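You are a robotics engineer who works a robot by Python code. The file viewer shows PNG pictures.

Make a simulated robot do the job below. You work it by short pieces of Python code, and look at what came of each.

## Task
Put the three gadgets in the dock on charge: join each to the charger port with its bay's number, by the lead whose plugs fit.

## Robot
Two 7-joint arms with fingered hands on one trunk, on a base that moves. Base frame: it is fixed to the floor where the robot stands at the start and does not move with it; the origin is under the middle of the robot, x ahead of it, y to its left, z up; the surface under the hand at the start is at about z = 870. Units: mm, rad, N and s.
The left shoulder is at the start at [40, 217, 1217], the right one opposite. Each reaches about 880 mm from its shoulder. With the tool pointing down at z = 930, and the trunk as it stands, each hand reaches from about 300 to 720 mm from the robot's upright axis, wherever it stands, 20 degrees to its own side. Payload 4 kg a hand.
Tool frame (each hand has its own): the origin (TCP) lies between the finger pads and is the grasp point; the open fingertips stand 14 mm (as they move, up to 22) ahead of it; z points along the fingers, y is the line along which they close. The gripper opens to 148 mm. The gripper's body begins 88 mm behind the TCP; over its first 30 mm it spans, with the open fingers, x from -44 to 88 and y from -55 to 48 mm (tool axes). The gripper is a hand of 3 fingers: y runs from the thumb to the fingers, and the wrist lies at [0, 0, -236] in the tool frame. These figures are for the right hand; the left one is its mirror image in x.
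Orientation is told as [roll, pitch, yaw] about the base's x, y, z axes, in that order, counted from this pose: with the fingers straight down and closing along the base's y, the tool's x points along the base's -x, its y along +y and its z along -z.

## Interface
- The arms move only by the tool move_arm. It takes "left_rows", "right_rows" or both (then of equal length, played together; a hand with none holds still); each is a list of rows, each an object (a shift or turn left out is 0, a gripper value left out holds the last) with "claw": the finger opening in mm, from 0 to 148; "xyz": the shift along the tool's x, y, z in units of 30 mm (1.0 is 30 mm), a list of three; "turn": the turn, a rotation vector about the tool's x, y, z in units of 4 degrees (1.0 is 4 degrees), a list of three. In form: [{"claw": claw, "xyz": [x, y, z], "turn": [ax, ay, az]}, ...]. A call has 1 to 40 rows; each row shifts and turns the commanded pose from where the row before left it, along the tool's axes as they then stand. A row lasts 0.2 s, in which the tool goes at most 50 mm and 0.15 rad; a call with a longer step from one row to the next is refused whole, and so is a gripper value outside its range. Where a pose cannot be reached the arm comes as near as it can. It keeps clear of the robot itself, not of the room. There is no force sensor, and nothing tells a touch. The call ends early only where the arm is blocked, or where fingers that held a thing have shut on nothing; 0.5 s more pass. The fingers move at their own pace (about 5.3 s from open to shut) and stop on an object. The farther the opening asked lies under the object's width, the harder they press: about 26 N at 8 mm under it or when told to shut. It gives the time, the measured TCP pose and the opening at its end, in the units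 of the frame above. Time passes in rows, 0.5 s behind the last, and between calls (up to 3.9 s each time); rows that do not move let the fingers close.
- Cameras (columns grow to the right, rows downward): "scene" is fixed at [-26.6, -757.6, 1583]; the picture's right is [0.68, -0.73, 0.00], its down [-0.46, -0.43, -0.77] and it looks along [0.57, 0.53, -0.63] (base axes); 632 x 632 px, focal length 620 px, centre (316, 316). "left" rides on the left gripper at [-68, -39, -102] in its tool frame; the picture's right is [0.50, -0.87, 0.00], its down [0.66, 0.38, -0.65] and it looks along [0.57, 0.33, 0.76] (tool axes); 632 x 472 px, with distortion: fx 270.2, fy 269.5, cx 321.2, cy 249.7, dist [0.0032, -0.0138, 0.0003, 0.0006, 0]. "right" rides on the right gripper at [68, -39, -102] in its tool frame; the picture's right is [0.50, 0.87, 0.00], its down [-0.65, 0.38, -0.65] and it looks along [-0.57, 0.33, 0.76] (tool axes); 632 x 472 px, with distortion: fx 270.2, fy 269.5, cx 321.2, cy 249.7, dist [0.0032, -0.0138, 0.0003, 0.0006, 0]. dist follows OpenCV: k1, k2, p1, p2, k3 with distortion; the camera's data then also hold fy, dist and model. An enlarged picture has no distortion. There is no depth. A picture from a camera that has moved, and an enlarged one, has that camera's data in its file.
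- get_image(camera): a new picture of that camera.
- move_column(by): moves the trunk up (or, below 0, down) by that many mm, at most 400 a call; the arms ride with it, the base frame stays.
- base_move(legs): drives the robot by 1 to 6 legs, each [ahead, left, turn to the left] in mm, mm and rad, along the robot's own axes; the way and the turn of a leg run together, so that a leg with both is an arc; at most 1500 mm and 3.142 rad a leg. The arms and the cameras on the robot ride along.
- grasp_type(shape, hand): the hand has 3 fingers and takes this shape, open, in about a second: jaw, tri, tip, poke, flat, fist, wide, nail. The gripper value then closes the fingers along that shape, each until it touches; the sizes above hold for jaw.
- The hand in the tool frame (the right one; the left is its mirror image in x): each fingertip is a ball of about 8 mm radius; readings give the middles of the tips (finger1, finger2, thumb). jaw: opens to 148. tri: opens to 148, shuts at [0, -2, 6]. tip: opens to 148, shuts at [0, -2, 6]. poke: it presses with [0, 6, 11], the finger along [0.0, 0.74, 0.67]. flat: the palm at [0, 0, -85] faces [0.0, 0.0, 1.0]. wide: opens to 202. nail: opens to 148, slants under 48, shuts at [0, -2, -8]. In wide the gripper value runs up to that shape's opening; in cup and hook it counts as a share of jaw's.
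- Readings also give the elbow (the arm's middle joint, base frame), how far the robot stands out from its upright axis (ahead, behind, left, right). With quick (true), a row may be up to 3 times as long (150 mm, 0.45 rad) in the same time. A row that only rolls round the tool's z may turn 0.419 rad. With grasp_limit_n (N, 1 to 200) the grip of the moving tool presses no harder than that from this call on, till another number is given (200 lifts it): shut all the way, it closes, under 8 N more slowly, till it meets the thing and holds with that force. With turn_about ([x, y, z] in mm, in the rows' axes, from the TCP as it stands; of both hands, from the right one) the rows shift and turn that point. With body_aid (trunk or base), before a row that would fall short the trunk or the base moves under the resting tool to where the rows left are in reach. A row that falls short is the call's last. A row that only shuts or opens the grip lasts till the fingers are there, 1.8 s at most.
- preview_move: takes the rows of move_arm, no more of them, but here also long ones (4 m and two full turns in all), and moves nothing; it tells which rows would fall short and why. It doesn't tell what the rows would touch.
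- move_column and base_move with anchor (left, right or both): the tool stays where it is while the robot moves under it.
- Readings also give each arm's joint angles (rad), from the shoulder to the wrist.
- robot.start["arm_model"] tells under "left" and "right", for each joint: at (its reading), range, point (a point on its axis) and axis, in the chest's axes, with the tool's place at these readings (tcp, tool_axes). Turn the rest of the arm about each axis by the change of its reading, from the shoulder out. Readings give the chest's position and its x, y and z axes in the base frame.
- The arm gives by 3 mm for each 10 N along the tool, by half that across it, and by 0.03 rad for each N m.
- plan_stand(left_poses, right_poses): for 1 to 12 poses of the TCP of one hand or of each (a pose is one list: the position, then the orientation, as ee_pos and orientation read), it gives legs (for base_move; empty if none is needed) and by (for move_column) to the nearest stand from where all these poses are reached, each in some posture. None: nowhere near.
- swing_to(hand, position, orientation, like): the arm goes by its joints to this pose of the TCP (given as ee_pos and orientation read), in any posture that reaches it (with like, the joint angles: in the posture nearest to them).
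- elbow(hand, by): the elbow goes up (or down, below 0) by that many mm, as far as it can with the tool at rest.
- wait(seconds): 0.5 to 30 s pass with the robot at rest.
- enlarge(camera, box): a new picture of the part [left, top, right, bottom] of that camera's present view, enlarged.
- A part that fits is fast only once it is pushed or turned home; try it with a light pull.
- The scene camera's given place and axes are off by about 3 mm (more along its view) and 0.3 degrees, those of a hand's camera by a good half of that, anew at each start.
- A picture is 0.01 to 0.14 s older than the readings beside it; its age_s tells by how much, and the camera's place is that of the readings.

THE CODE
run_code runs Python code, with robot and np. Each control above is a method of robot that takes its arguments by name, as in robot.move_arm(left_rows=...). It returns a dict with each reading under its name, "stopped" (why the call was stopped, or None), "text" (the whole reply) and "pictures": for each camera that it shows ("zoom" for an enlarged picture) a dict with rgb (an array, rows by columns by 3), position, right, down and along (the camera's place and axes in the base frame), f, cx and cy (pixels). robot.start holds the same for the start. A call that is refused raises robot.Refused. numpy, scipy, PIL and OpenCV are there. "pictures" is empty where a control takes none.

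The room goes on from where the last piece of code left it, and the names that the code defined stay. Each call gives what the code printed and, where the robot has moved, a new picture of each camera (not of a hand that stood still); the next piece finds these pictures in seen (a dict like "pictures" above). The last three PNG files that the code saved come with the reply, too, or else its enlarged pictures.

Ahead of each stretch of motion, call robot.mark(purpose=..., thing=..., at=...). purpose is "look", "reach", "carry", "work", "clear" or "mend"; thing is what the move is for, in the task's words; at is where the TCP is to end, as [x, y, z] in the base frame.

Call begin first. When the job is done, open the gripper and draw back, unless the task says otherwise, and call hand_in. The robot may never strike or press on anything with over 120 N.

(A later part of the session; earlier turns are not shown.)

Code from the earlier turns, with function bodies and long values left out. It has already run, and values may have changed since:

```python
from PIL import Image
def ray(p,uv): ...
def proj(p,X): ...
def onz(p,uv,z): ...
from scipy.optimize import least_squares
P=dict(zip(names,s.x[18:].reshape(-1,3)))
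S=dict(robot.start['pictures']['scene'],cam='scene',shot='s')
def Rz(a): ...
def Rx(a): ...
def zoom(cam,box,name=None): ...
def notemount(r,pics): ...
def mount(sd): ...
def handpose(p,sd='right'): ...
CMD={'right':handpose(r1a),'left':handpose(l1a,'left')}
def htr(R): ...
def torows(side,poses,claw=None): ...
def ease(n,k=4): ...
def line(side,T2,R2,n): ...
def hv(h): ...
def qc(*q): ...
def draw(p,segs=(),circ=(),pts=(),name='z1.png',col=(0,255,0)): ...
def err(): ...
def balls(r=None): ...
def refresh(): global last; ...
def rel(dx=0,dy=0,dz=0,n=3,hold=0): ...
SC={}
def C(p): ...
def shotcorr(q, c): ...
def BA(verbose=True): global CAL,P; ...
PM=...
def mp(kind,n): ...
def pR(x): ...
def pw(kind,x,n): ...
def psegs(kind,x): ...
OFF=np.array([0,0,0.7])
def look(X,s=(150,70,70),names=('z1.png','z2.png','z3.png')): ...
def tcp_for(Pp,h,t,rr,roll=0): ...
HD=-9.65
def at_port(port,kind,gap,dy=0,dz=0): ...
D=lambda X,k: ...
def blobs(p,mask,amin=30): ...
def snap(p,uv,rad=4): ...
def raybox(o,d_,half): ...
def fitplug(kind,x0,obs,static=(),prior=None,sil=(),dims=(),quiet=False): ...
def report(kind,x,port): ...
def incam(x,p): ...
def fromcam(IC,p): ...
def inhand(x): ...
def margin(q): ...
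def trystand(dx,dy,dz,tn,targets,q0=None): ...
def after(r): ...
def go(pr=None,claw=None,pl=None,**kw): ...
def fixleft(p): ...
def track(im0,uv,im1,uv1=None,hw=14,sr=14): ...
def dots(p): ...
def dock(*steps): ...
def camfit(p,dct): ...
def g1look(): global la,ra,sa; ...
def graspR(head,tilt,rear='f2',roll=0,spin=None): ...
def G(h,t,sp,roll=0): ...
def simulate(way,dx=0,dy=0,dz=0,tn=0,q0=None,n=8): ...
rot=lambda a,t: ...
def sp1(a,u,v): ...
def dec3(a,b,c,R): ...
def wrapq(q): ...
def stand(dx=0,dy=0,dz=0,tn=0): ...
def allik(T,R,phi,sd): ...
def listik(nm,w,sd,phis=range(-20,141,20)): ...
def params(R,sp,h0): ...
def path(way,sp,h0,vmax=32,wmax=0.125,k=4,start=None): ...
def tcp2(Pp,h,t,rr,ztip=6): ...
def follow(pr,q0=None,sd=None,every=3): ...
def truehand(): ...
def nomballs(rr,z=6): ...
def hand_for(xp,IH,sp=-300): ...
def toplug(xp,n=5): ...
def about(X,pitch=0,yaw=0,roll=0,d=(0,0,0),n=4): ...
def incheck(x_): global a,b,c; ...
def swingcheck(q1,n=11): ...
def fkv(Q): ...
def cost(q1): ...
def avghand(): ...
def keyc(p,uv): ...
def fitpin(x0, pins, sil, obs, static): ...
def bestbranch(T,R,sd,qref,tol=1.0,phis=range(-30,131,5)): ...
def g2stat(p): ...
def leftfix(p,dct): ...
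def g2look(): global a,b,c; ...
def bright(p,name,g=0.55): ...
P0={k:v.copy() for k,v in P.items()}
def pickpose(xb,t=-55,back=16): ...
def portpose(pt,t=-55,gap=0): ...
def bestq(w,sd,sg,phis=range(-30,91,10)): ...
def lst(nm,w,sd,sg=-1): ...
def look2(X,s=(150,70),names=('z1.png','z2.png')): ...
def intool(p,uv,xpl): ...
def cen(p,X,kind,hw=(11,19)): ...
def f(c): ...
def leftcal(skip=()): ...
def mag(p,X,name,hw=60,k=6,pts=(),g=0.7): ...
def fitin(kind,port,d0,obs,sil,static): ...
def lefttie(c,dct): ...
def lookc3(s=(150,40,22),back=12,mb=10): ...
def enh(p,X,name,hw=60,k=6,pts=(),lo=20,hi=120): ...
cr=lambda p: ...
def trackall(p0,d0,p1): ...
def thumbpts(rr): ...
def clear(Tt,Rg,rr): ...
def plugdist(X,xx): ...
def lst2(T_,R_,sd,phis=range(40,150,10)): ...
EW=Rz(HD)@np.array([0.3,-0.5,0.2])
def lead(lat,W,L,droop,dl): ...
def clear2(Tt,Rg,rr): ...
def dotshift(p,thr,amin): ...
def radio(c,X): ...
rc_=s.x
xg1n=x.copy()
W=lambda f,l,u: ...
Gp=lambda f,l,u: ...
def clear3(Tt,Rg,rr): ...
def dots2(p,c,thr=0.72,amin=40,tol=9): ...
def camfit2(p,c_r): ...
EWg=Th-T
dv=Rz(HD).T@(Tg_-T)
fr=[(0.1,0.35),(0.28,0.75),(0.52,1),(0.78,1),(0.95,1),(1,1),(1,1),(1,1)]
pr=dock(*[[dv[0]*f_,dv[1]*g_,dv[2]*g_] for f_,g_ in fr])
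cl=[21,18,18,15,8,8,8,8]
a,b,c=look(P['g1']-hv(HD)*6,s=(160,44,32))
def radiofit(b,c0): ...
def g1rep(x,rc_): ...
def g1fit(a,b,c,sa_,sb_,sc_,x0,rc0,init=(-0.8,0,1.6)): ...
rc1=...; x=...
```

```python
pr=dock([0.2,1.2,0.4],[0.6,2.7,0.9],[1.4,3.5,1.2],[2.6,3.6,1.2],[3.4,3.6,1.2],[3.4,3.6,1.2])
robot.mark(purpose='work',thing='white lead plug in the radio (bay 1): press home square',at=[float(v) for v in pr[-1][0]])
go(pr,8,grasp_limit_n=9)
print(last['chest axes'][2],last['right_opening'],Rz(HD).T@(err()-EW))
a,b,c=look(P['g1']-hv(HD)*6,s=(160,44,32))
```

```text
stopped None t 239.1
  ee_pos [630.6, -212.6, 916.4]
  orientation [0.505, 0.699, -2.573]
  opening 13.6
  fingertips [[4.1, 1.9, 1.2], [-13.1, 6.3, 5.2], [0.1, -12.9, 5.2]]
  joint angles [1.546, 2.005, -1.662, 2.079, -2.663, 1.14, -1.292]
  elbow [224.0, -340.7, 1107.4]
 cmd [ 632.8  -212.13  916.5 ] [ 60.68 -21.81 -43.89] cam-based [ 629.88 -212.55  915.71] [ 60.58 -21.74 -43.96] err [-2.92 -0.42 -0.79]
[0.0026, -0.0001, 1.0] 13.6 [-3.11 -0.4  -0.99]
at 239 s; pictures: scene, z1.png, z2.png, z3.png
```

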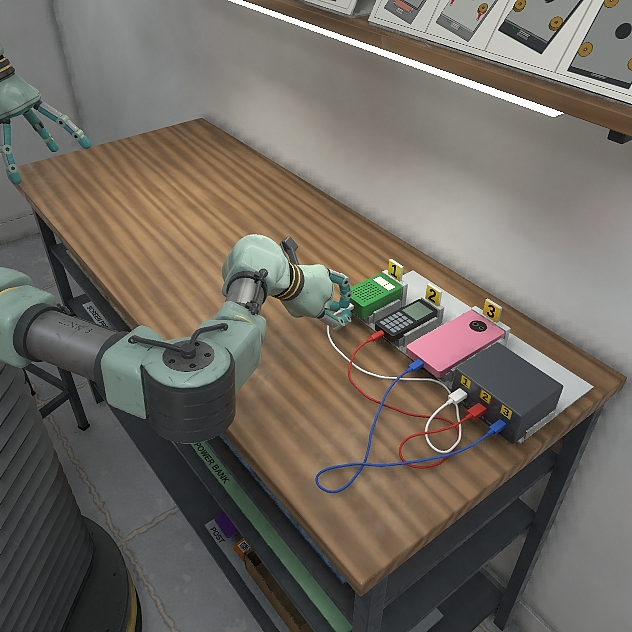

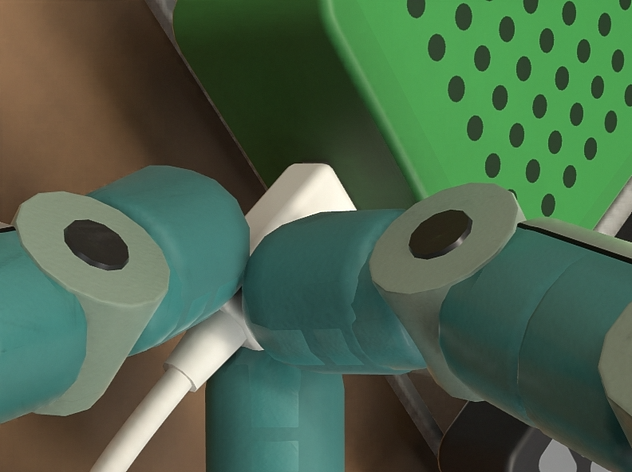

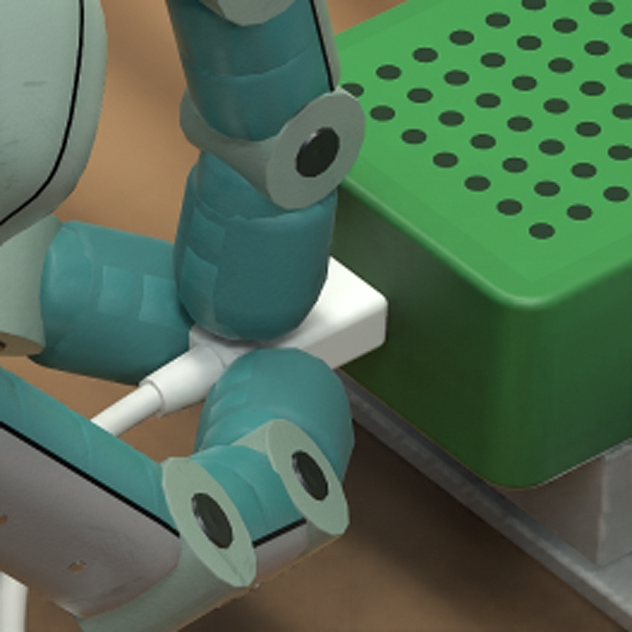

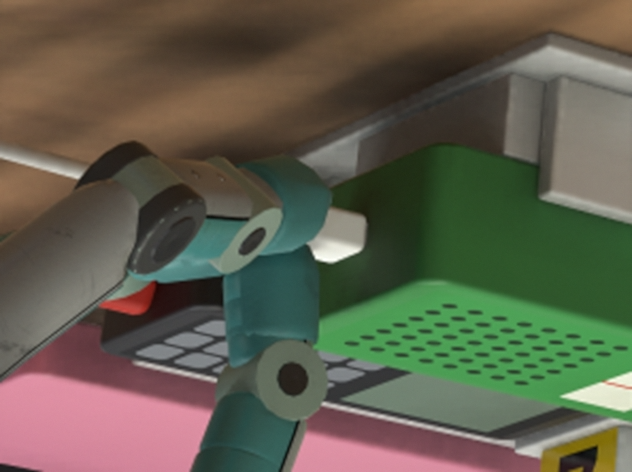

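```python
leftcal(skip=('lab1','lab2','lab3'));fixleft(c)
aH,bH,cH=a,b,c
xH,rcH=g1fit(a,b,c,[(255,205),(268,189),(282,173),(305,163),(315,164),(338,179),(349,196)],[(340,264),(358,277),(375,289),(387,312),(386,332),(372,349),(355,359),(342,367),(190,338)],[(338,210),(350,213),(366,232),(350,257),(322,260)],x,rc1)
```

```text
leftcal ['s2', 's3', 'wall'] [-0.39 -0.03  0.17 -0.1   0.08 -0.05] 0.6
radio 31 [ 0.7   0.99 -0.02] 3.3
camfit 24 3.1 [-0.08 -0.1   1.63  0.    0.   -0.  ]
camfit 23 3.1 [-0.07 -0.1   1.62  0.    0.   -0.  ]
plug [ 651.35 -216.3   908.36   -5.94   -4.08    3.55] sd [0.05 0.08 0.1  0.49 0.94 0.86] cost 19.9 {}
 res [ 0.6 -0.1 -0.7 -1.   2.1  0.2 -0.6 -0.9 -1.1 -1.3  0.5 -0.3  1.6 -0.5 -2.3 -1.8 -1.3 -0.3  1.3 -1.1  1.3] shot [-0.  -0.5  2.5  0.   0.1 -0.2]
[('base', [-0.1, 0.35, 0.25]), ('tip', [6.34, 0.77, 0.71]), ('rear', [-23.98, -1.21, -1.46])] yaw 3.7 pitch -4.1
tips in plug [[-16.5, 2.2, 12.0], [-23.3, -10.7, 1.1], [-21.1, 12.5, 0.9]] defl [-2.91 -0.55 -0.18]
at 239 s; pictures: z1.png, z2.png
```

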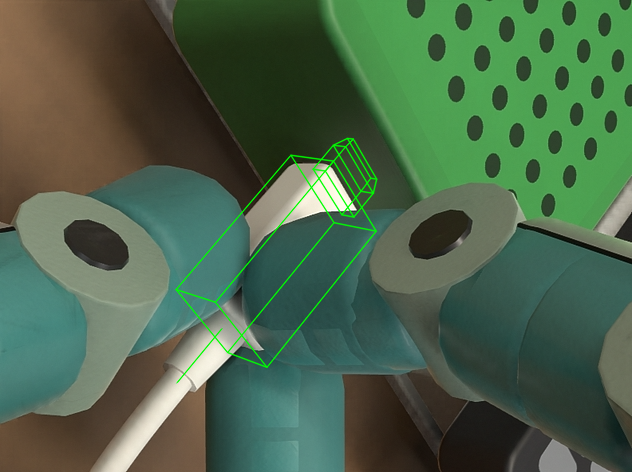

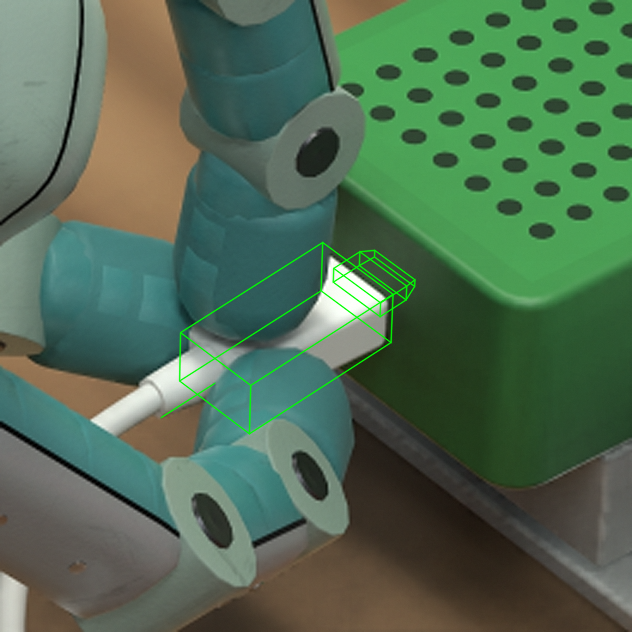

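```python
def g1fit(a,b,c,sa_,sb_,sc_,x0,rc0,rel=None):
    rc=radiofit(b,rc0);best=None
    for ini in [(0,0,1.5),(-0.8,0,1.6),(0,0,0),(1,0,1.5),(-1,0,0),(0,1,1),(0,-1,1),(1,0,0),(0,0,-1)]:
        SC[a['shot']]=np.r_[ini,0,0,0.];n_=len(dots2(a,rc))
        if best is None or n_>best[0]: best=(n_,ini)
    SC[a['shot']]=np.r_[best[1],0,0,0.];camfit2(a,rc)
    dct=dots2(a,rc)
    for n in dct: P['m'+n]=radio(rc,P[n])
    dl_=dots2(c,rc,thr=0.8,amin=15,tol=6);sh_=np.mean([proj(C(c),radio(rc,P[n]))-uv for n,uv in dl_.items()],0);print('left',len(dl_),sh_)
    c=dict(c,cx=c['cx']-sh_[0],cy=c['cy']-sh_[1])
    x=fitplug('C',x0,[] if rel is None else [(a,{'rel':rel[0]}),(b,{'rel':rel[1]})],prior=np.array([2,2,2,8,8,3.]),static=[(a,{'m'+n:uv for n,uv in dct.items()})],sil=[(a,sa_),(b,sb_),(c,sc_)])
    g1rep(x,rc)
    draw(a,psegs('C',x),name='z1.png');draw(b,psegs('C',x),name='z2.png')
    return x,rc
xH,rcH=g1fit(a,b,c,[(255,205),(268,189),(282,173),(305,163),(315,164),(338,179),(349,196)],[(340,264),(358,277),(375,289),(387,312),(386,332),(372,349),(355,359),(342,367)],[(338,210),(350,213),(366,232),(350,257),(322,260)],xH,rc1,rel=[(181,375),(153,398)])
```

```text
radio 31 [ 0.7   0.99 -0.02] 3.3
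camfit 24 3.1 [-0.08 -0.1   1.63  0.    0.   -0.  ]
left 55 [-0.48 -0.09]
plug [ 651.27 -216.6   908.     -9.04    0.46    1.91] sd [0.05 0.07 0.08 0.5  0.65 0.85] cost 11.8 {}
 res [-0.3  1.2 -0.1 -0.   0.1 -0.2 -0.3  0.5  1.2 -0.9 -0.2 -1.3 -0.8 -0.3  0.7  0.8  0.1  0.1 -0.  -1.1 -1.3  0.3 -0.6  0.8] shot [ 0.1 -0.6  2.4 -0.   0.3 -0. ]
[('base', [-0.13, 0.04, -0.11]), ('tip', [6.34, 0.11, -0.16]), ('rear', [-24.12, -0.23, 0.08])] yaw 0.6 pitch 0.5
tips in plug [[-17.3, 1.1, 11.1], [-22.6, -11.8, -0.6], [-21.7, 11.5, -0.1]] defl [-2.85 -0.61 -0.2 ]
at 239 s; pictures: z1.png, z2.png
```

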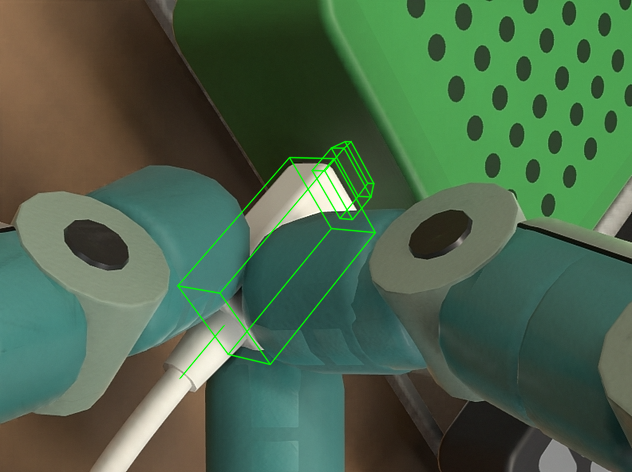

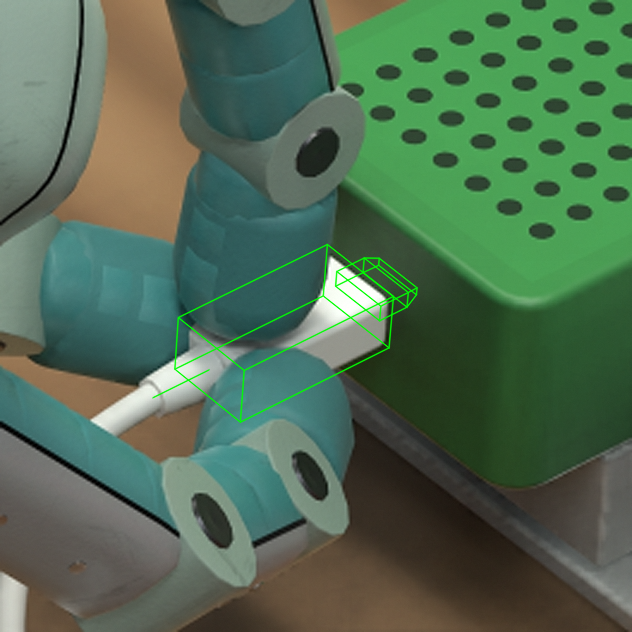

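```python
pr=dock([0.8,0.1,0],[1.5,0.2,0])
robot.mark(purpose='work',thing='white lead plug in the radio (bay 1): press home',at=[float(v) for v in pr[-1][0]])
go(pr,8)
print(last['chest axes'][2],last['right_opening'],Rz(HD).T@(err()-EW))
leftcal(skip=('lab1','lab2','lab3'))
a,b,c=look(P['g1']-hv(HD)*6,s=(160,44,32))
Image.fromarray(np.hstack([aH['rgb'],a['rgb']])).save('z1.png')
Image.fromarray(np.hstack([bH['rgb'],b['rgb']])).save('z2.png')
Image.fromarray(np.hstack([cH['rgb'],c['rgb']])).save('z3.png')
```

```text
stopped None t 239.9
  ee_pos [630.4, -212.5, 916.9]
  orientation [0.505, 0.699, -2.573]
  opening 13.8
  fingertips [[4.1, 1.9, 1.2], [-13.4, 6.1, 4.9], [0.1, -12.9, 5.2]]
  joint angles [1.546, 2.004, -1.662, 2.073, -2.66, 1.136, -1.293]
  elbow [226.7, -342.7, 1105.9]
 cmd [ 634.31 -212.19  916.5 ] [ 60.68 -21.81 -43.89] cam-based [ 631.29 -212.13  916.64] [ 60.61 -21.81 -43.76] err [-3.01  0.06  0.13]
[0.0024, 0.0, 1.0] 13.8 [-3.28  0.05 -0.07]
leftcal ['s2', 's3', 'wall'] [-0.18 -0.07  0.25 -0.07  0.27  0.13] 0.5
at 240 s; pictures: scene, z1.png, z2.png, z3.png
```

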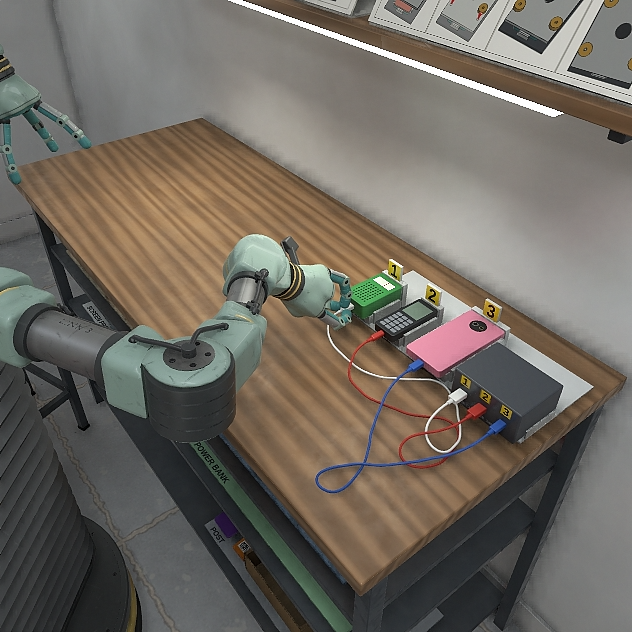

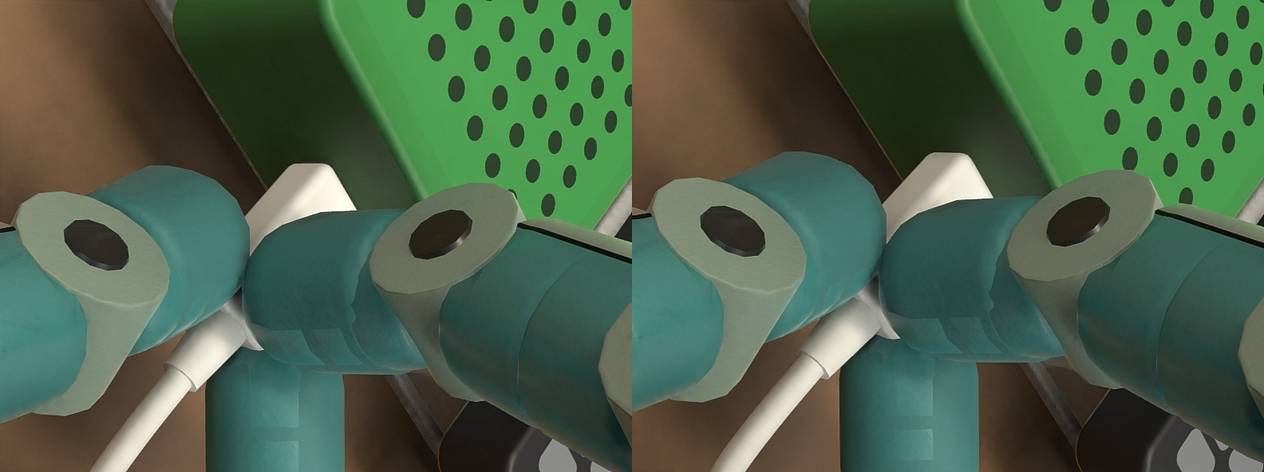

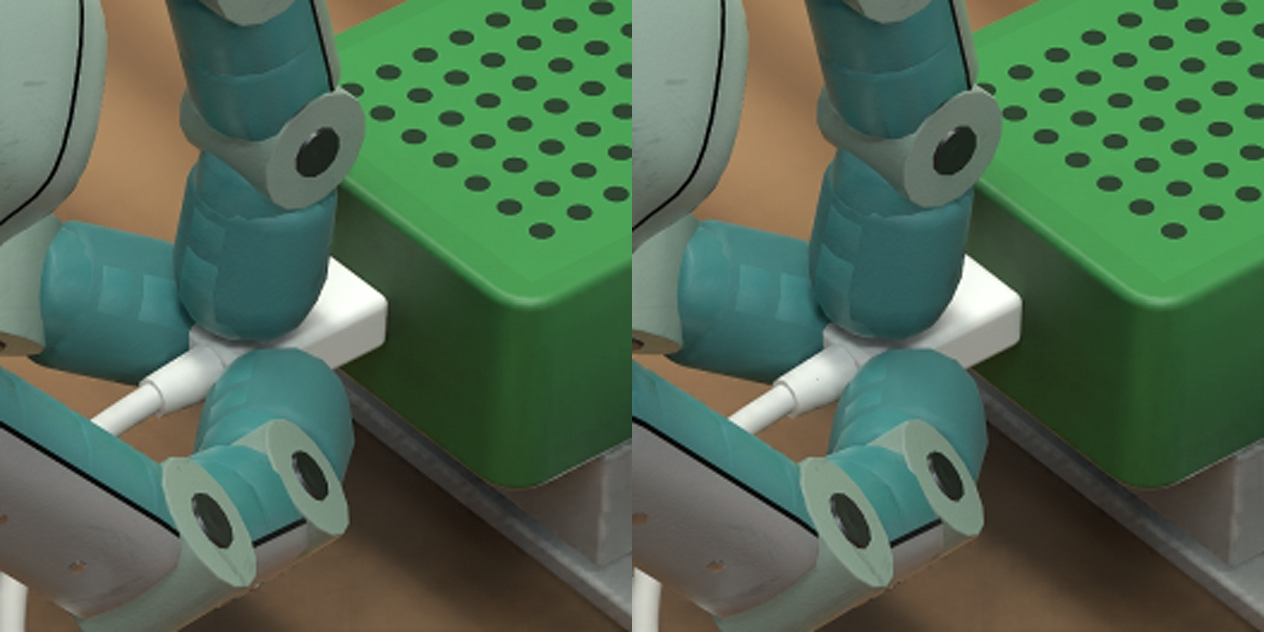

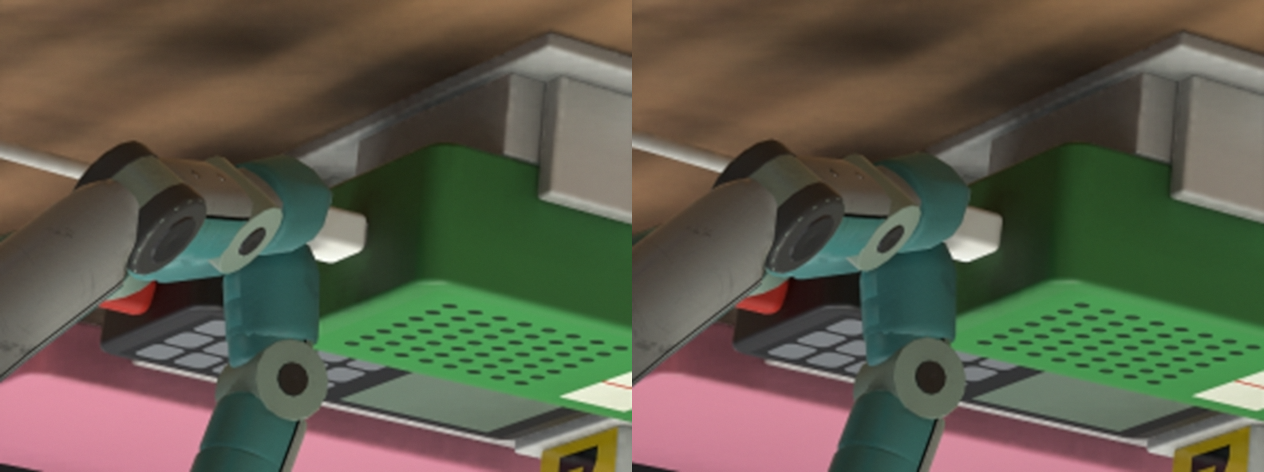

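```python
aH2,bH2,cH2=a,b,c
sh=lambda L,d:[(u+d[0],v+d[1]) for u,v in L]
xH2,rcH2=g1fit(a,b,c,sh([(255,205),(268,189),(282,173),(305,163),(315,164),(338,179),(349,196)],(6,-10.5)),sh([(340,264),(358,277),(375,289),(387,312),(386,332),(372,349),(355,359),(342,367)],(2.5,-1)),sh([(338,210),(350,213),(366,232),(350,257),(322,260)],(3,-1)),xH,rcH,rel=[(186,364.5),(156,397.5)])
```

```text
radio 31 [ 0.71  0.98 -0.01] 6.0
camfit 22 4.9 [-0.58 -0.55  0.67  0.    0.   -0.  ]
left 55 [-0.31 -0.24]
plug [ 651.88 -216.55  907.92   -9.27   -0.18    2.13] sd [0.05 0.07 0.08 0.5  0.66 0.85] cost 14.0 {}
 res [-1.   0.7 -0.4  0.1  1.   0.3 -0.5  0.3  0.7 -0.8 -0.4 -0.7 -0.4 -0.2  0.9  0.9  0.1  0.2  0.1 -1.3 -1.1 -0.1  0.   1. ] shot [-0.8 -1.4  0.9 -0.1  0.6 -0.2]
[('base', [0.45, 0.2, -0.19]), ('tip', [6.93, 0.24, -0.17]), ('rear', [-23.54, 0.04, -0.26])] yaw 0.4 pitch -0.2
tips in plug [[-16.9, 1.0, 11.3], [-22.7, -11.9, -0.3], [-21.4, 11.4, 0.2]] defl [-3.45 -0.75 -0.19]
at 240 s; pictures: z1.png, z2.png
```

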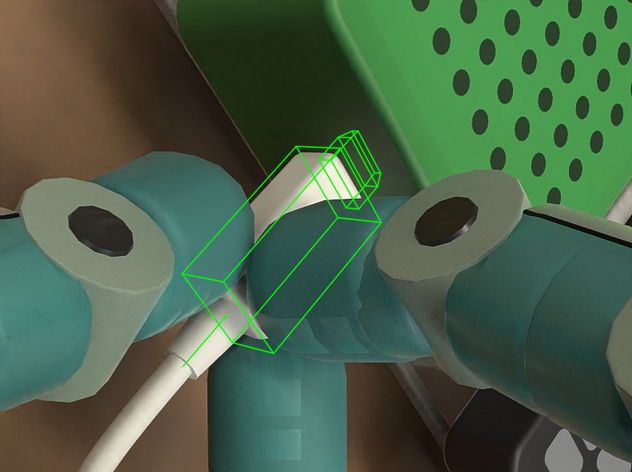

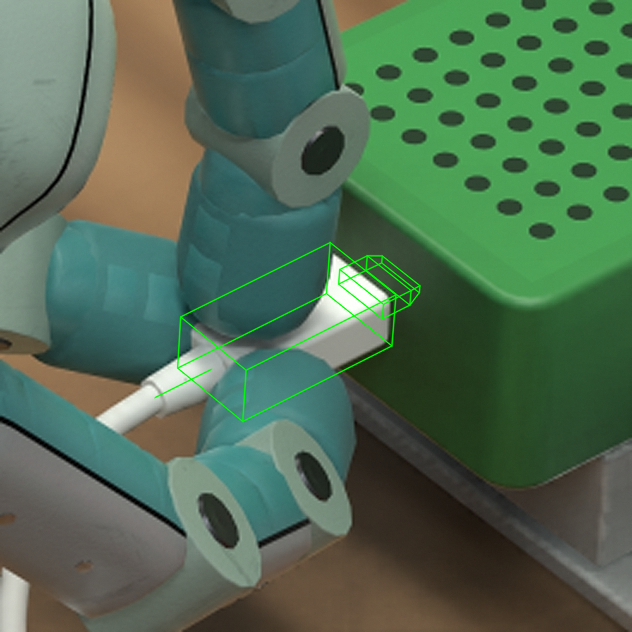

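```python
SS={}
for k_,nm_ in zip(('c1','c2','c3'),('z1.png','z2.png','z3.png')):
    X=P0[k_]-hv(HD)*5+[0,0,8]
    u,v=proj(C(S),X);SS[k_]=zoom('scene',[u-20,v-20,u+20,v+20],nm_)
    print(k_,[(n,proj(C(SS[k_]),P['lab'+k_[1]+n]).round(1).tolist()) for n in ('bl','br','tr','tl')],D(P[k_],'c2'))
```

```text
c1 [('bl', [293.1, 188.8]), ('br', [430.8, 293.7]), ('tr', [460.3, 168.2]), ('tl', [319.8, 63.7])] [-0.03 38.1  -0.05]
c2 [('bl', [298.1, 197.0]), ('br', [442.8, 307.6]), ('tr', [477.8, 181.9]), ('tl', [330.4, 71.7])] [0. 0. 0.]
c3 [('bl', [296.6, 183.7]), ('br', [450.7, 301.7]), ('tr', [484.7, 177.7]), ('tl', [328.7, 61.7])] [  0.79 -38.31  -0.15]
at 240 s; pictures: z1.png, z2.png, z3.png
```

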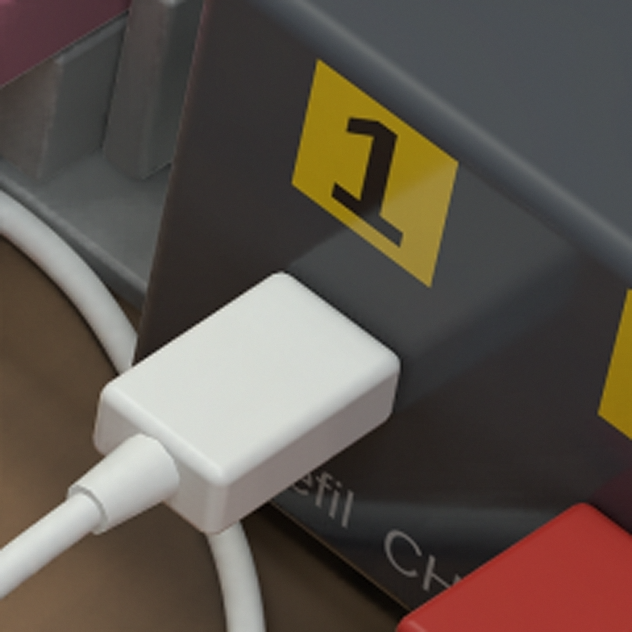

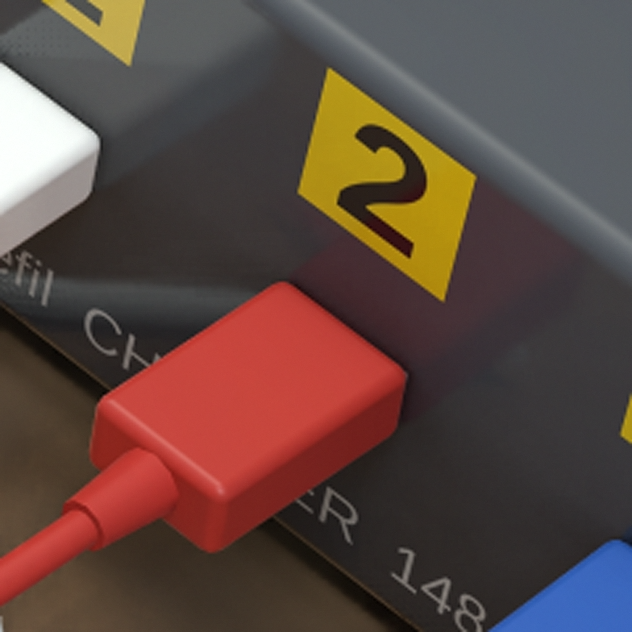

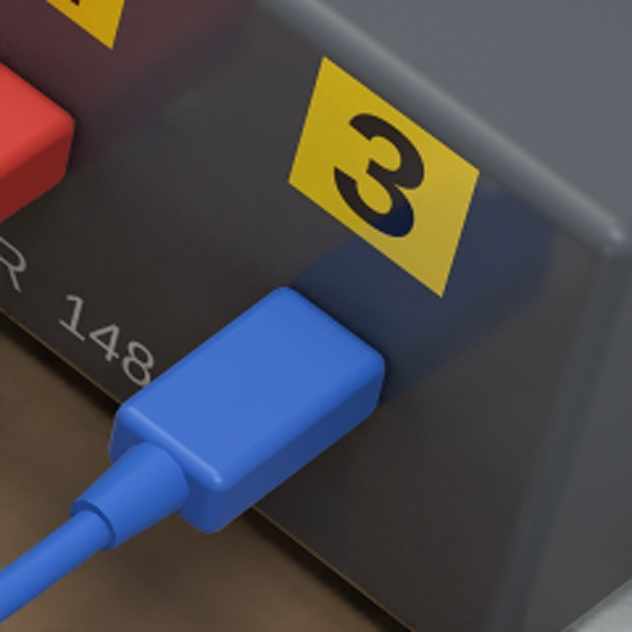

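```python
def labcorners(p,approx):
    cs=np.array(approx,float);L_=[]
    for i in range(4):
        pts=np.array([snap(p,cs[i]+(cs[(i+1)%4]-cs[i])*t) for t in np.linspace(0.15,0.85,9)]);m=pts.mean(0);n=np.linalg.svd(pts-m)[2][1];L_.append((n,n@m))
    return [np.linalg.solve([L_[i-1][0],L_[i][0]],[L_[i-1][1],L_[i][1]]) for i in range(4)]
LC={'c1':[(292,184),(430,288),(458,162),(318,59)],'c2':[(298,192),(443,302),(476,176),(328,68)],'c3':[(289,182),(442,298),(480,171),(324,57)]}
SI={'c1':('A',[(140,362),(190,328),(240,293),(262,278),(305,285),(345,315),(380,342),(398,382),(394,402),(370,427),(320,463),(280,491),(240,519),(195,526),(97,415)]),
    'c2':('A2',[(135,375),(185,341),(235,308),(262,290),(310,297),(350,328),(390,359),(404,395),(400,415),(378,440),(330,474),(280,509),(240,537),(185,536),(93,430)]),
    'c3':('C2',[(150,382),(195,348),(240,315),(265,296),(310,301),(340,323),(368,344),(383,380),(381,393),(360,418),(320,449),(270,488),(235,515),(190,522),(112,432)])}
for k_ in LC:
    p=SS[k_];cs=labcorners(p,LC[k_])
    Xs=np.array([onz(C(p),uv,P['c2'][2]+z_) for uv,z_ in zip(cs,(14.05,14.05,31.0,31.0))])
    cen=Xs.mean(0);cen[2]=P['c2'][2]
    kind,pts=SI[k_];m=PM[kind];pts=[snap(p,uv) for uv in pts];q=C(p)
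    def f(y):
        x=np.r_[cen+Rz(HD)@y[:3],HD+y[3],y[4],y[5]];Rp=pR(x);c0=pw(kind,x,[-m['L']/2,0,0]);half=np.array([m['L'],m['W'],m['H']])/2-m['r']
        return np.r_[[(raybox(Rp.T@(ray(q,uv)[0]-c0),Rp.T@ray(q,uv)[1],half)-m['r'])/0.1 for uv in pts],y[1]/0.15,y[2]/0.15,y[3:]/2]
    s=least_squares(f,np.zeros(6));print(k_,'label',D(cen,'c2'),'plug rel label',s.x,round(s.cost,1))
```

```text
c1 label [ 0.85 38.37  0.  ] plug rel label [ 0.13 -0.12 -0.05  0.08 -1.45 -0.2 ] 1.3
c2 label [0.91 0.32 0.  ] plug rel label [-0.09 -0.05  0.02 -1.69 -2.07 -0.93] 10.5
c3 label [  0.97 -37.72   0.  ] plug rel label [-0.24  0.    0.02 -0.35 -3.1  -0.88] 5.0
at 240 s; pictures: none, as the robot has not moved
```

```python
pr=dock([-1.5,-0.2,0],[-3.5,-0.6,0.1],[-5.3,-0.9,0.2],[-6.3,-1.0,0.3],[-6.3,-1.0,0.3])
robot.mark(purpose='work',thing='white lead plug in the radio (bay 1): light pull',at=[float(v) for v in pr[-1][0]])
go(pr,8,grasp_limit_n=7)
print(last['chest axes'][2],last['right_opening'],Rz(HD).T@(err()-EW))
leftcal(skip=('lab1','lab2','lab3'))
a,b,c=look(P['g1']-hv(HD)*6,s=(160,44,32))
Image.fromarray(np.hstack([aH2['rgb'],a['rgb']])).save('z1.png')
Image.fromarray(np.hstack([bH2['rgb'],b['rgb']])).save('z2.png')
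Image.fromarray(np.hstack([cH2['rgb'],c['rgb']])).save('z3.png')
```

```text
stopped None t 241.9
  ee_pos [628.2, -212.4, 917.2]
  orientation [0.508, 0.699, -2.571]
  opening 14.2
  fingertips [[8.3, 5.1, 3.7], [-12.9, 7.1, 5.6], [0.0, -13.4, 5.4]]
  joint angles [1.543, 2.016, -1.66, 2.091, -2.667, 1.136, -1.288]
  elbow [220.3, -342.3, 1108.7]
 cmd [ 627.93 -212.12  916.8 ] [ 60.68 -21.81 -43.89] cam-based [ 627.99 -212.17  916.96] [ 60.68 -21.82 -43.97] err [ 0.06 -0.05  0.16]
[0.0041, -0.0002, 1.0] 14.2 [-0.24  0.46 -0.04]
leftcal ['s2', 's3', 'wall'] [0.5  0.04 0.   0.19 0.28 0.18] 0.9
at 242 s; pictures: scene, right, z1.png, z2.png, z3.png
```

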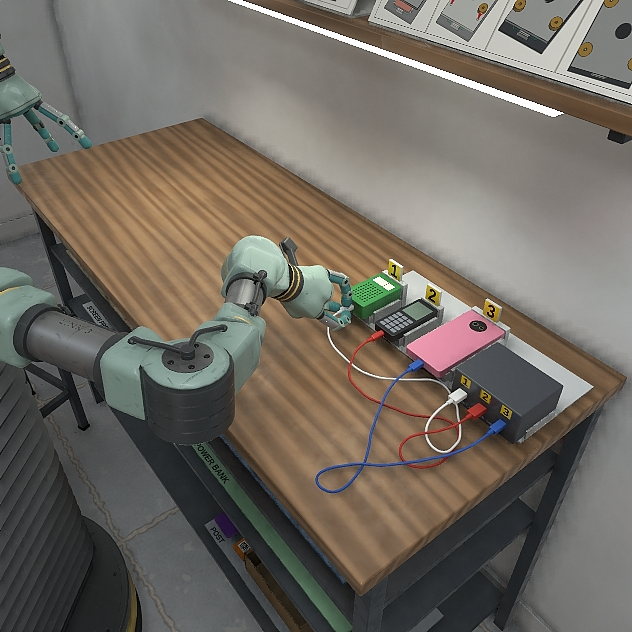

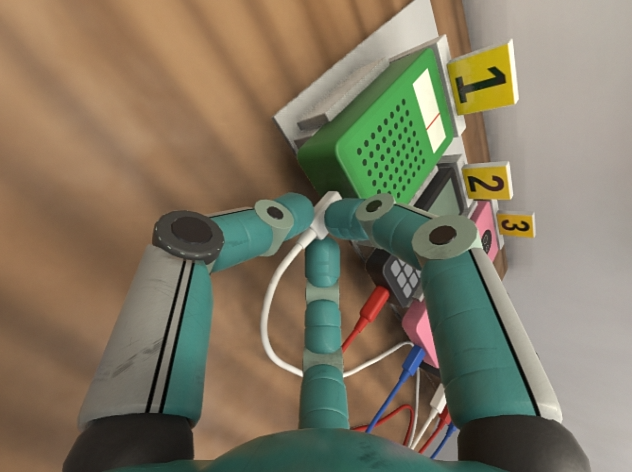

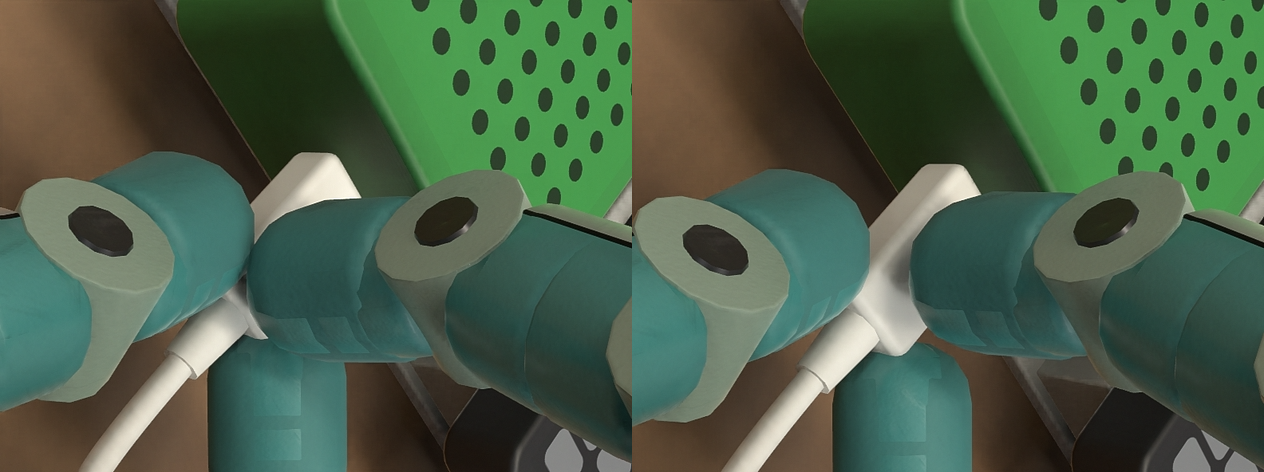

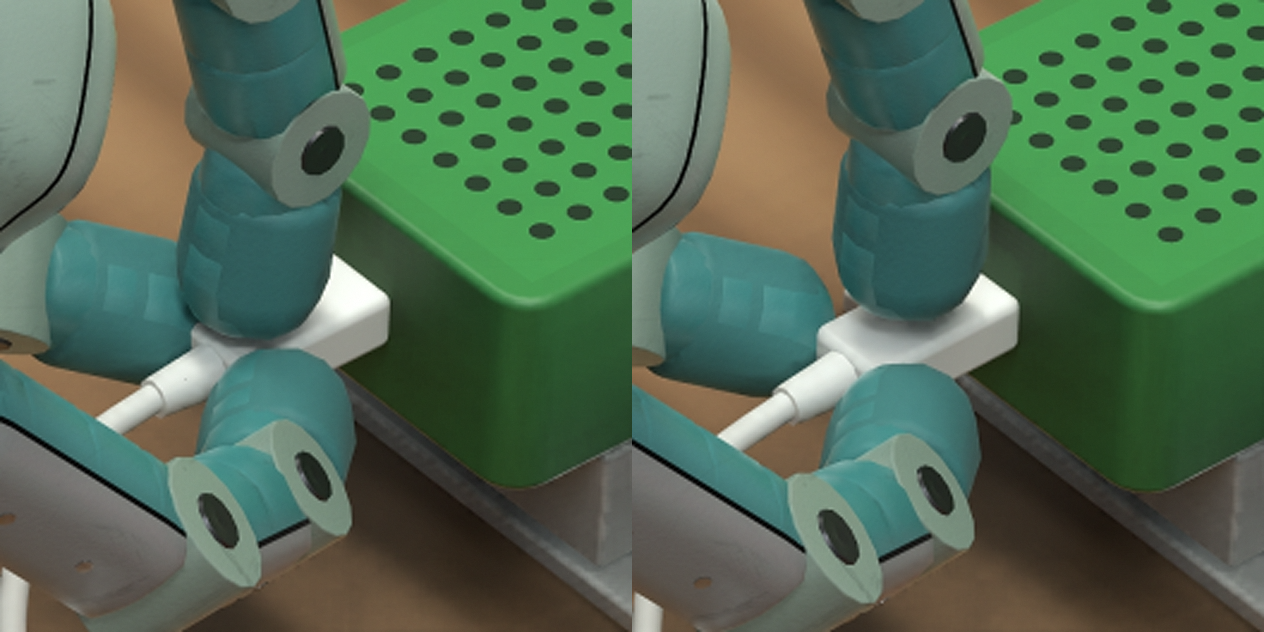

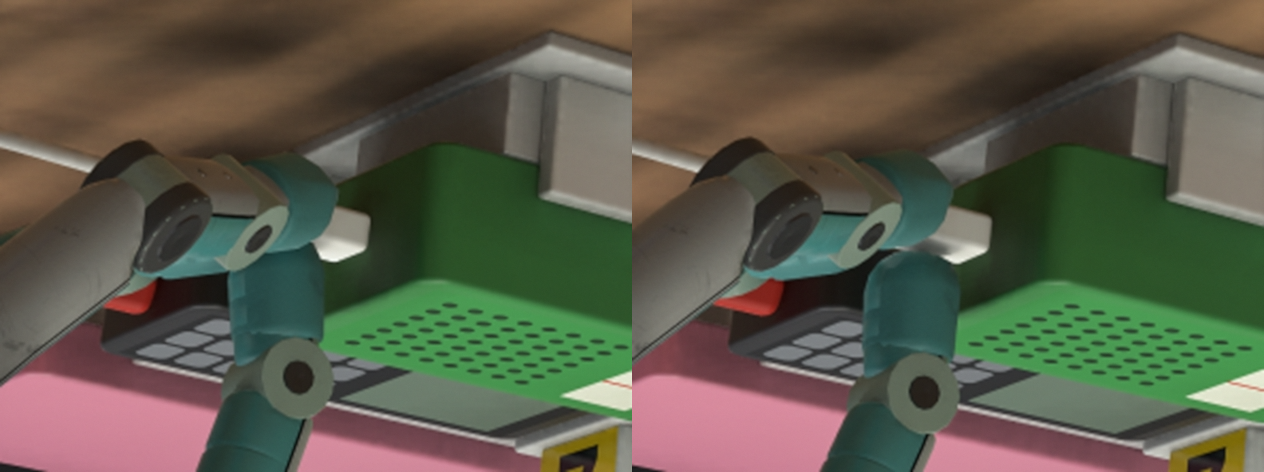

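```python
xP,rcP=g1fit(a,b,c,[(243,215),(260,194),(278,174),(302,164),(318,164),(338,175),(345,187),(285,343),(295,328)],[(356,281),(366,289),(376,296),(386,314),(385,334),(370,353),(350,366),(333,376),(186,340),(205,316)],[(325,208),(342,212),(359,234),(343,259),(312,260),(297,256)],xH2,rcH2+[-0.7,-0.2,0],rel=[(181,379),(156,406)])
T,R=CMD['right'];pp_=params(R,-300,-10)
def clear4(Tt,Rg,rr):
    o=clear3(Tt,Rg,rr)
    hp_=[(pR(xP).T@(Tt+Rg@Q_@p_-xP[:3]),r_) for Q_ in (np.eye(3),Rz(-120),Rz(120)) for p_,r_ in thumbpts(rr)]
    A_=np.array([h_[0] for h_ in hp_]);r_=np.array([h_[1] for h_ in hp_])
    o['plug']=round((np.linalg.norm(A_-np.clip(A_,[-22.3,-4.55,-2.4],[-1.7,4.55,2.4]),axis=1)-1.7-r_).min(),1);return {k:float(v) for k,v in o.items()}
pr1=dock([0,0,0],[0,0,0],[-0.5,0,0],[-2,0,0.5],[-4,0,2])
W=lambda f,l,u:list(T+Rz(HD)@np.array([f,l,u],float))
way=[W(-7,0,14)+list(pp_),W(-16,-1,40)+list(pp_),W(-60,-25,95)+[-8.2,-44,-300,0],[500,-290,1050,-8.2,-38,-300,0]]
pr2=path(way,-300,-10,vmax=28,start=pr1[-1])
pr=pr1+pr2
cl=[26 if p_[0][2]-T[2]<22 else 148 for p_ in pr]
for p_,c_ in zip(pr,cl): print(D(p_[0]+EWg,'g1').round(1),c_,clear4(p_[0]+EWg,p_[1],21))
follow(pr)
print(robot.preview_move(right_rows=torows('right',pr,cl))['text'])
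```

```text
radio 31 [-0.24  0.56  0.53] 6.3
camfit 24 10.7 [-0.27 -0.66  0.42  0.    0.   -0.  ]
left 56 [-0.37  0.24]
plug [ 650.93 -216.7   907.85   -7.57   -0.58    4.49] sd [0.05 0.07 0.07 0.3  0.37 0.72] cost 36.0 {}
 res [ 0.2  0.9 -0.1  0.6  0.7  1.3 -0.4 -2.   0.8 -1.   0.1  0.  -0.1 -0.   0.5  1.   0.4  1.4 -0.2 -0.4 -1.3 -1.4  0.1 -1.2 -1.4 -0.7  0.4  0.3 -2.4] shot [ 0.  -1.7  0.2  0.2  0.5  0. ]
[('base', [0.49, 0.3, -0.26]), ('tip', [6.96, 0.48, -0.2]), ('rear', [-23.49, -0.34, -0.5])] yaw 1.5 pitch -0.6
tips in plug [[-13.3, 1.2, 13.6], [-23.8, -12.1, 0.5], [-23.0, 12.1, -0.6]] defl [ 0.1  -0.42 -0.59]
[-23.    0.9   9.6] 26 {'cord': 6.5, 'radio': -1.2, 'plug': 2.7}
[-23.    0.9   9.6] 26 {'cord': 6.5, 'radio': -1.2, 'plug': 2.7}
[-23.5   0.9   9.6] 26 {'cord': 6.2, 'radio': -0.9, 'plug': 2.8}
[-25.    0.9  10.1] 26 {'cord': 5.5, 'radio': 0.5, 'plug': 3.2}
[-27.    0.9  11.6] 26 {'cord': 4.8, 'radio': 3.0, 'plug': 3.8}
[-28.6   1.   18.1] 26 {'cord': 6.1, 'radio': 8.9, 'plug': 4.9}
[-32.2   0.8  31. ] 26 {'cord': 14.5, 'radio': 21.8, 'plug': 13.6}
[-39.2  -0.1  49.8] 148 {'cord': 31.6, 'radio': 38.4, 'plug': 31.6}
[-53.2  -5.9  71.8] 148 {'cord': 54.3, 'radio': 62.7, 'plug': 56.0}
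[-69.4 -15.1  91. ] 148 {'cord': 74.8, 'radio': 88.0, 'plug': 80.6}
[-86.7 -26.9 107.8] 148 {'cord': 95.5, 'radio': 112.8, 'plug': 105.2}
[-102.5  -43.8  121.2] 148 {'cord': 114.2, 'radio': 133.9, 'plug': 127.4}
[-116.6  -64.   131.6] 148 {'cord': 130.9, 'radio': 152.8, 'plug': 148.5}
[-126.5  -80.4  137.8] 148 {'cord': 142.6, 'radio': 167.0, 'plug': 164.2}
[-132.9  -91.6  141.2] 148 {'cord': 150.1, 'radio': 176.7, 'plug': 174.7}
[-136.1  -97.3  142.7] 148 {'cord': 153.8, 'radio': 181.5, 'plug': 180.0}
0 [ 628. -212.  917.] [ 1.43  1.99 -1.61  2.08 -2.67  1.09 -1.21] 0.0 elbow [ 227. -342. 1123.] wrist [ 455. -187. 1075.]
3 [ 626. -212.  917.] [ 1.32  2.   -1.55  2.09 -2.67  1.04 -1.14] 0.0 elbow [ 228. -341. 1138.] wrist [ 453. -187. 1075.]
6 [ 619. -211.  938.] [ 1.23  2.03 -1.43  2.12 -2.61  1.05 -1.15] 0.0 elbow [ 221. -341. 1156.] wrist [ 446. -186. 1096.]
9 [ 580. -220.  998.] [ 1.14  2.17 -1.2   2.18 -2.35  1.11 -1.33] 0.0 elbow [ 177. -342. 1194.] wrist [ 413. -196. 1164.]
12 [ 525. -260. 1039.] [ 1.45  2.26 -1.14  2.14 -2.2   1.5  -1.82] 0.0 elbow [ 130. -355. 1145.] wrist [ 374. -239. 1218.]
15 [ 500. -290. 1050.] [ 1.72  2.24 -1.12  2.08 -2.34  1.88 -2.15] 0.0 elbow [ 135. -356. 1089.] wrist [ 356. -269. 1236.]
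every row is in reach
right fingertips at the last pose, as now bent (base frame): [[510.0, -292.0, 1052.0], [495.0, -302.0, 1041.0], [499.0, -278.0, 1041.0]]
at 242 s; pictures: scene, z1.png, z2.png
```

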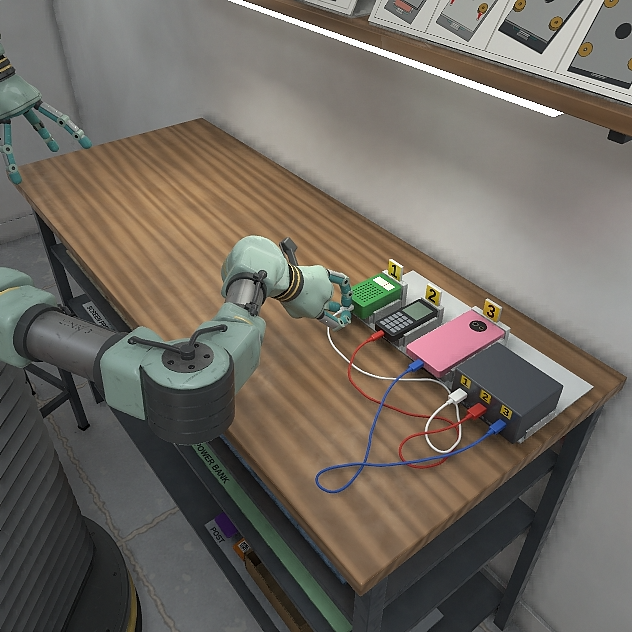

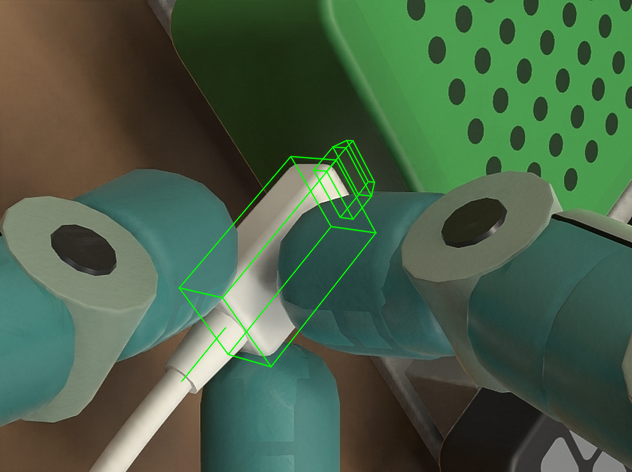

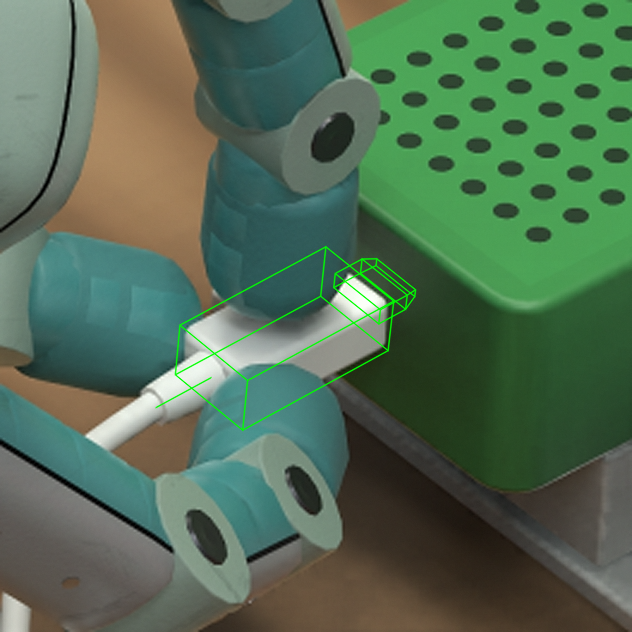

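```python
pr1=dock([-0.2,0,0],[-1,0,0],[-2.3,0,0.2],[-3.8,0,0.8],[-5,0,2.5])
way=[W(-7.5,0,14)+list(pp_),W(-16,0,40)+list(pp_),W(-55,0,95)+[-8.2,-41,-300,0],[520,-195,1065,-8.2,-30,-300,0]]
pr=pr1+path(way,-300,-10,vmax=28,start=pr1[-1])
cl=[24 if p_[0][2]-T[2]<22 else 148 for p_ in pr]
for p_,c_ in zip(pr,cl): print(D(p_[0]+EWg,'g1').round(1),c_,clear4(p_[0]+EWg,p_[1],20))
follow(pr)
robot.mark(purpose='clear',thing='white lead plug in the radio (bay 1)',at=[float(v) for v in pr[-1][0]])
go(pr,cl)
print(last['right_opening'])
```

```text
[-23.2   0.9   9.6] 24 {'cord': 5.7, 'radio': -1.0, 'plug': 1.8}
[-24.    0.9   9.6] 24 {'cord': 5.3, 'radio': -0.4, 'plug': 2.0}
[-25.3   0.9   9.8] 24 {'cord': 4.7, 'radio': 0.8, 'plug': 2.4}
[-26.8   0.9  10.4] 24 {'cord': 4.1, 'radio': 2.3, 'plug': 2.9}
[-28.    0.9  12.1] 24 {'cord': 3.9, 'radio': 4.3, 'plug': 3.4}
[-29.3   0.9  18.5] 24 {'cord': 5.7, 'radio': 9.7, 'plug': 4.8}
[-32.6   0.9  31.1] 24 {'cord': 14.4, 'radio': 22.0, 'plug': 13.6}
[-39.1   0.9  49.6] 148 {'cord': 31.2, 'radio': 38.3, 'plug': 31.5}
[-52.3   1.   72. ] 148 {'cord': 53.9, 'radio': 62.5, 'plug': 57.1}
[-68.3   1.   92.7] 148 {'cord': 76.9, 'radio': 88.7, 'plug': 83.1}
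[-85.1   0.8 112.7] 148 {'cord': 100.6, 'radio': 115.3, 'plug': 109.3}
[-103.2    0.5  131.6] 148 {'cord': 124.6, 'radio': 140.3, 'plug': 135.6}
[-117.5    0.1  145. ] 148 {'cord': 142.6, 'radio': 158.5, 'plug': 155.1}
[-127.3   -0.2  153.5] 148 {'cord': 154.6, 'radio': 170.6, 'plug': 166.5}
[-132.3   -0.3  157.7] 148 {'cord': 160.6, 'radio': 176.6, 'plug': 172.3}
0 [ 628. -212.  917.] [ 1.43  2.   -1.61  2.08 -2.67  1.09 -1.21] 0.0 elbow [ 227. -342. 1123.] wrist [ 454. -187. 1075.]
3 [ 624. -211.  918.] [ 1.32  2.   -1.55  2.09 -2.67  1.05 -1.15] 0.0 elbow [ 227. -341. 1138.] wrist [ 451. -186. 1075.]
6 [ 619. -211.  938.] [ 1.23  2.03 -1.43  2.12 -2.61  1.05 -1.15] 0.0 elbow [ 221. -341. 1156.] wrist [ 445. -186. 1096.]
9 [ 583. -204. 1000.] [ 1.1   2.13 -1.13  2.17 -2.32  1.2  -1.35] 0.0 elbow [ 195. -339. 1195.] wrist [ 424. -182. 1173.]
12 [ 535. -197. 1052.] [ 1.    2.22 -0.85  2.15 -2.01  1.43 -1.6 ] 0.0 elbow [ 174. -331. 1233.] wrist [ 407. -179. 1250.]
14 [ 520. -195. 1065.] [ 1.    2.22 -0.78  2.13 -1.97  1.54 -1.68] 0.0 elbow [ 172. -331. 1234.] wrist [ 403. -178. 1269.]
stopped None t 246.2
  ee_pos [520.3, -196.0, 1066.4]
  orientation [0.284, 0.449, -2.694]
  opening 148.0
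  fingertips [[71.1, 40.7, 5.5], [-71.0, 41.1, 6.7], [-0.2, -81.8, 6.6]]
  joint angles [1.258, 2.105, -0.826, 2.136, -2.173, 1.859, -1.826]
  elbow [191.5, -341.6, 1179.0]
 cmd [ 520. -195. 1065.] [ 55.23 -14.48 -26.57] cam-based [ 521.05 -195.5  1067.05] [ 55.28 -14.51 -26.75] err [ 1.05 -0.5   2.05]
148.0
at 246 s; pictures: scene, right
```

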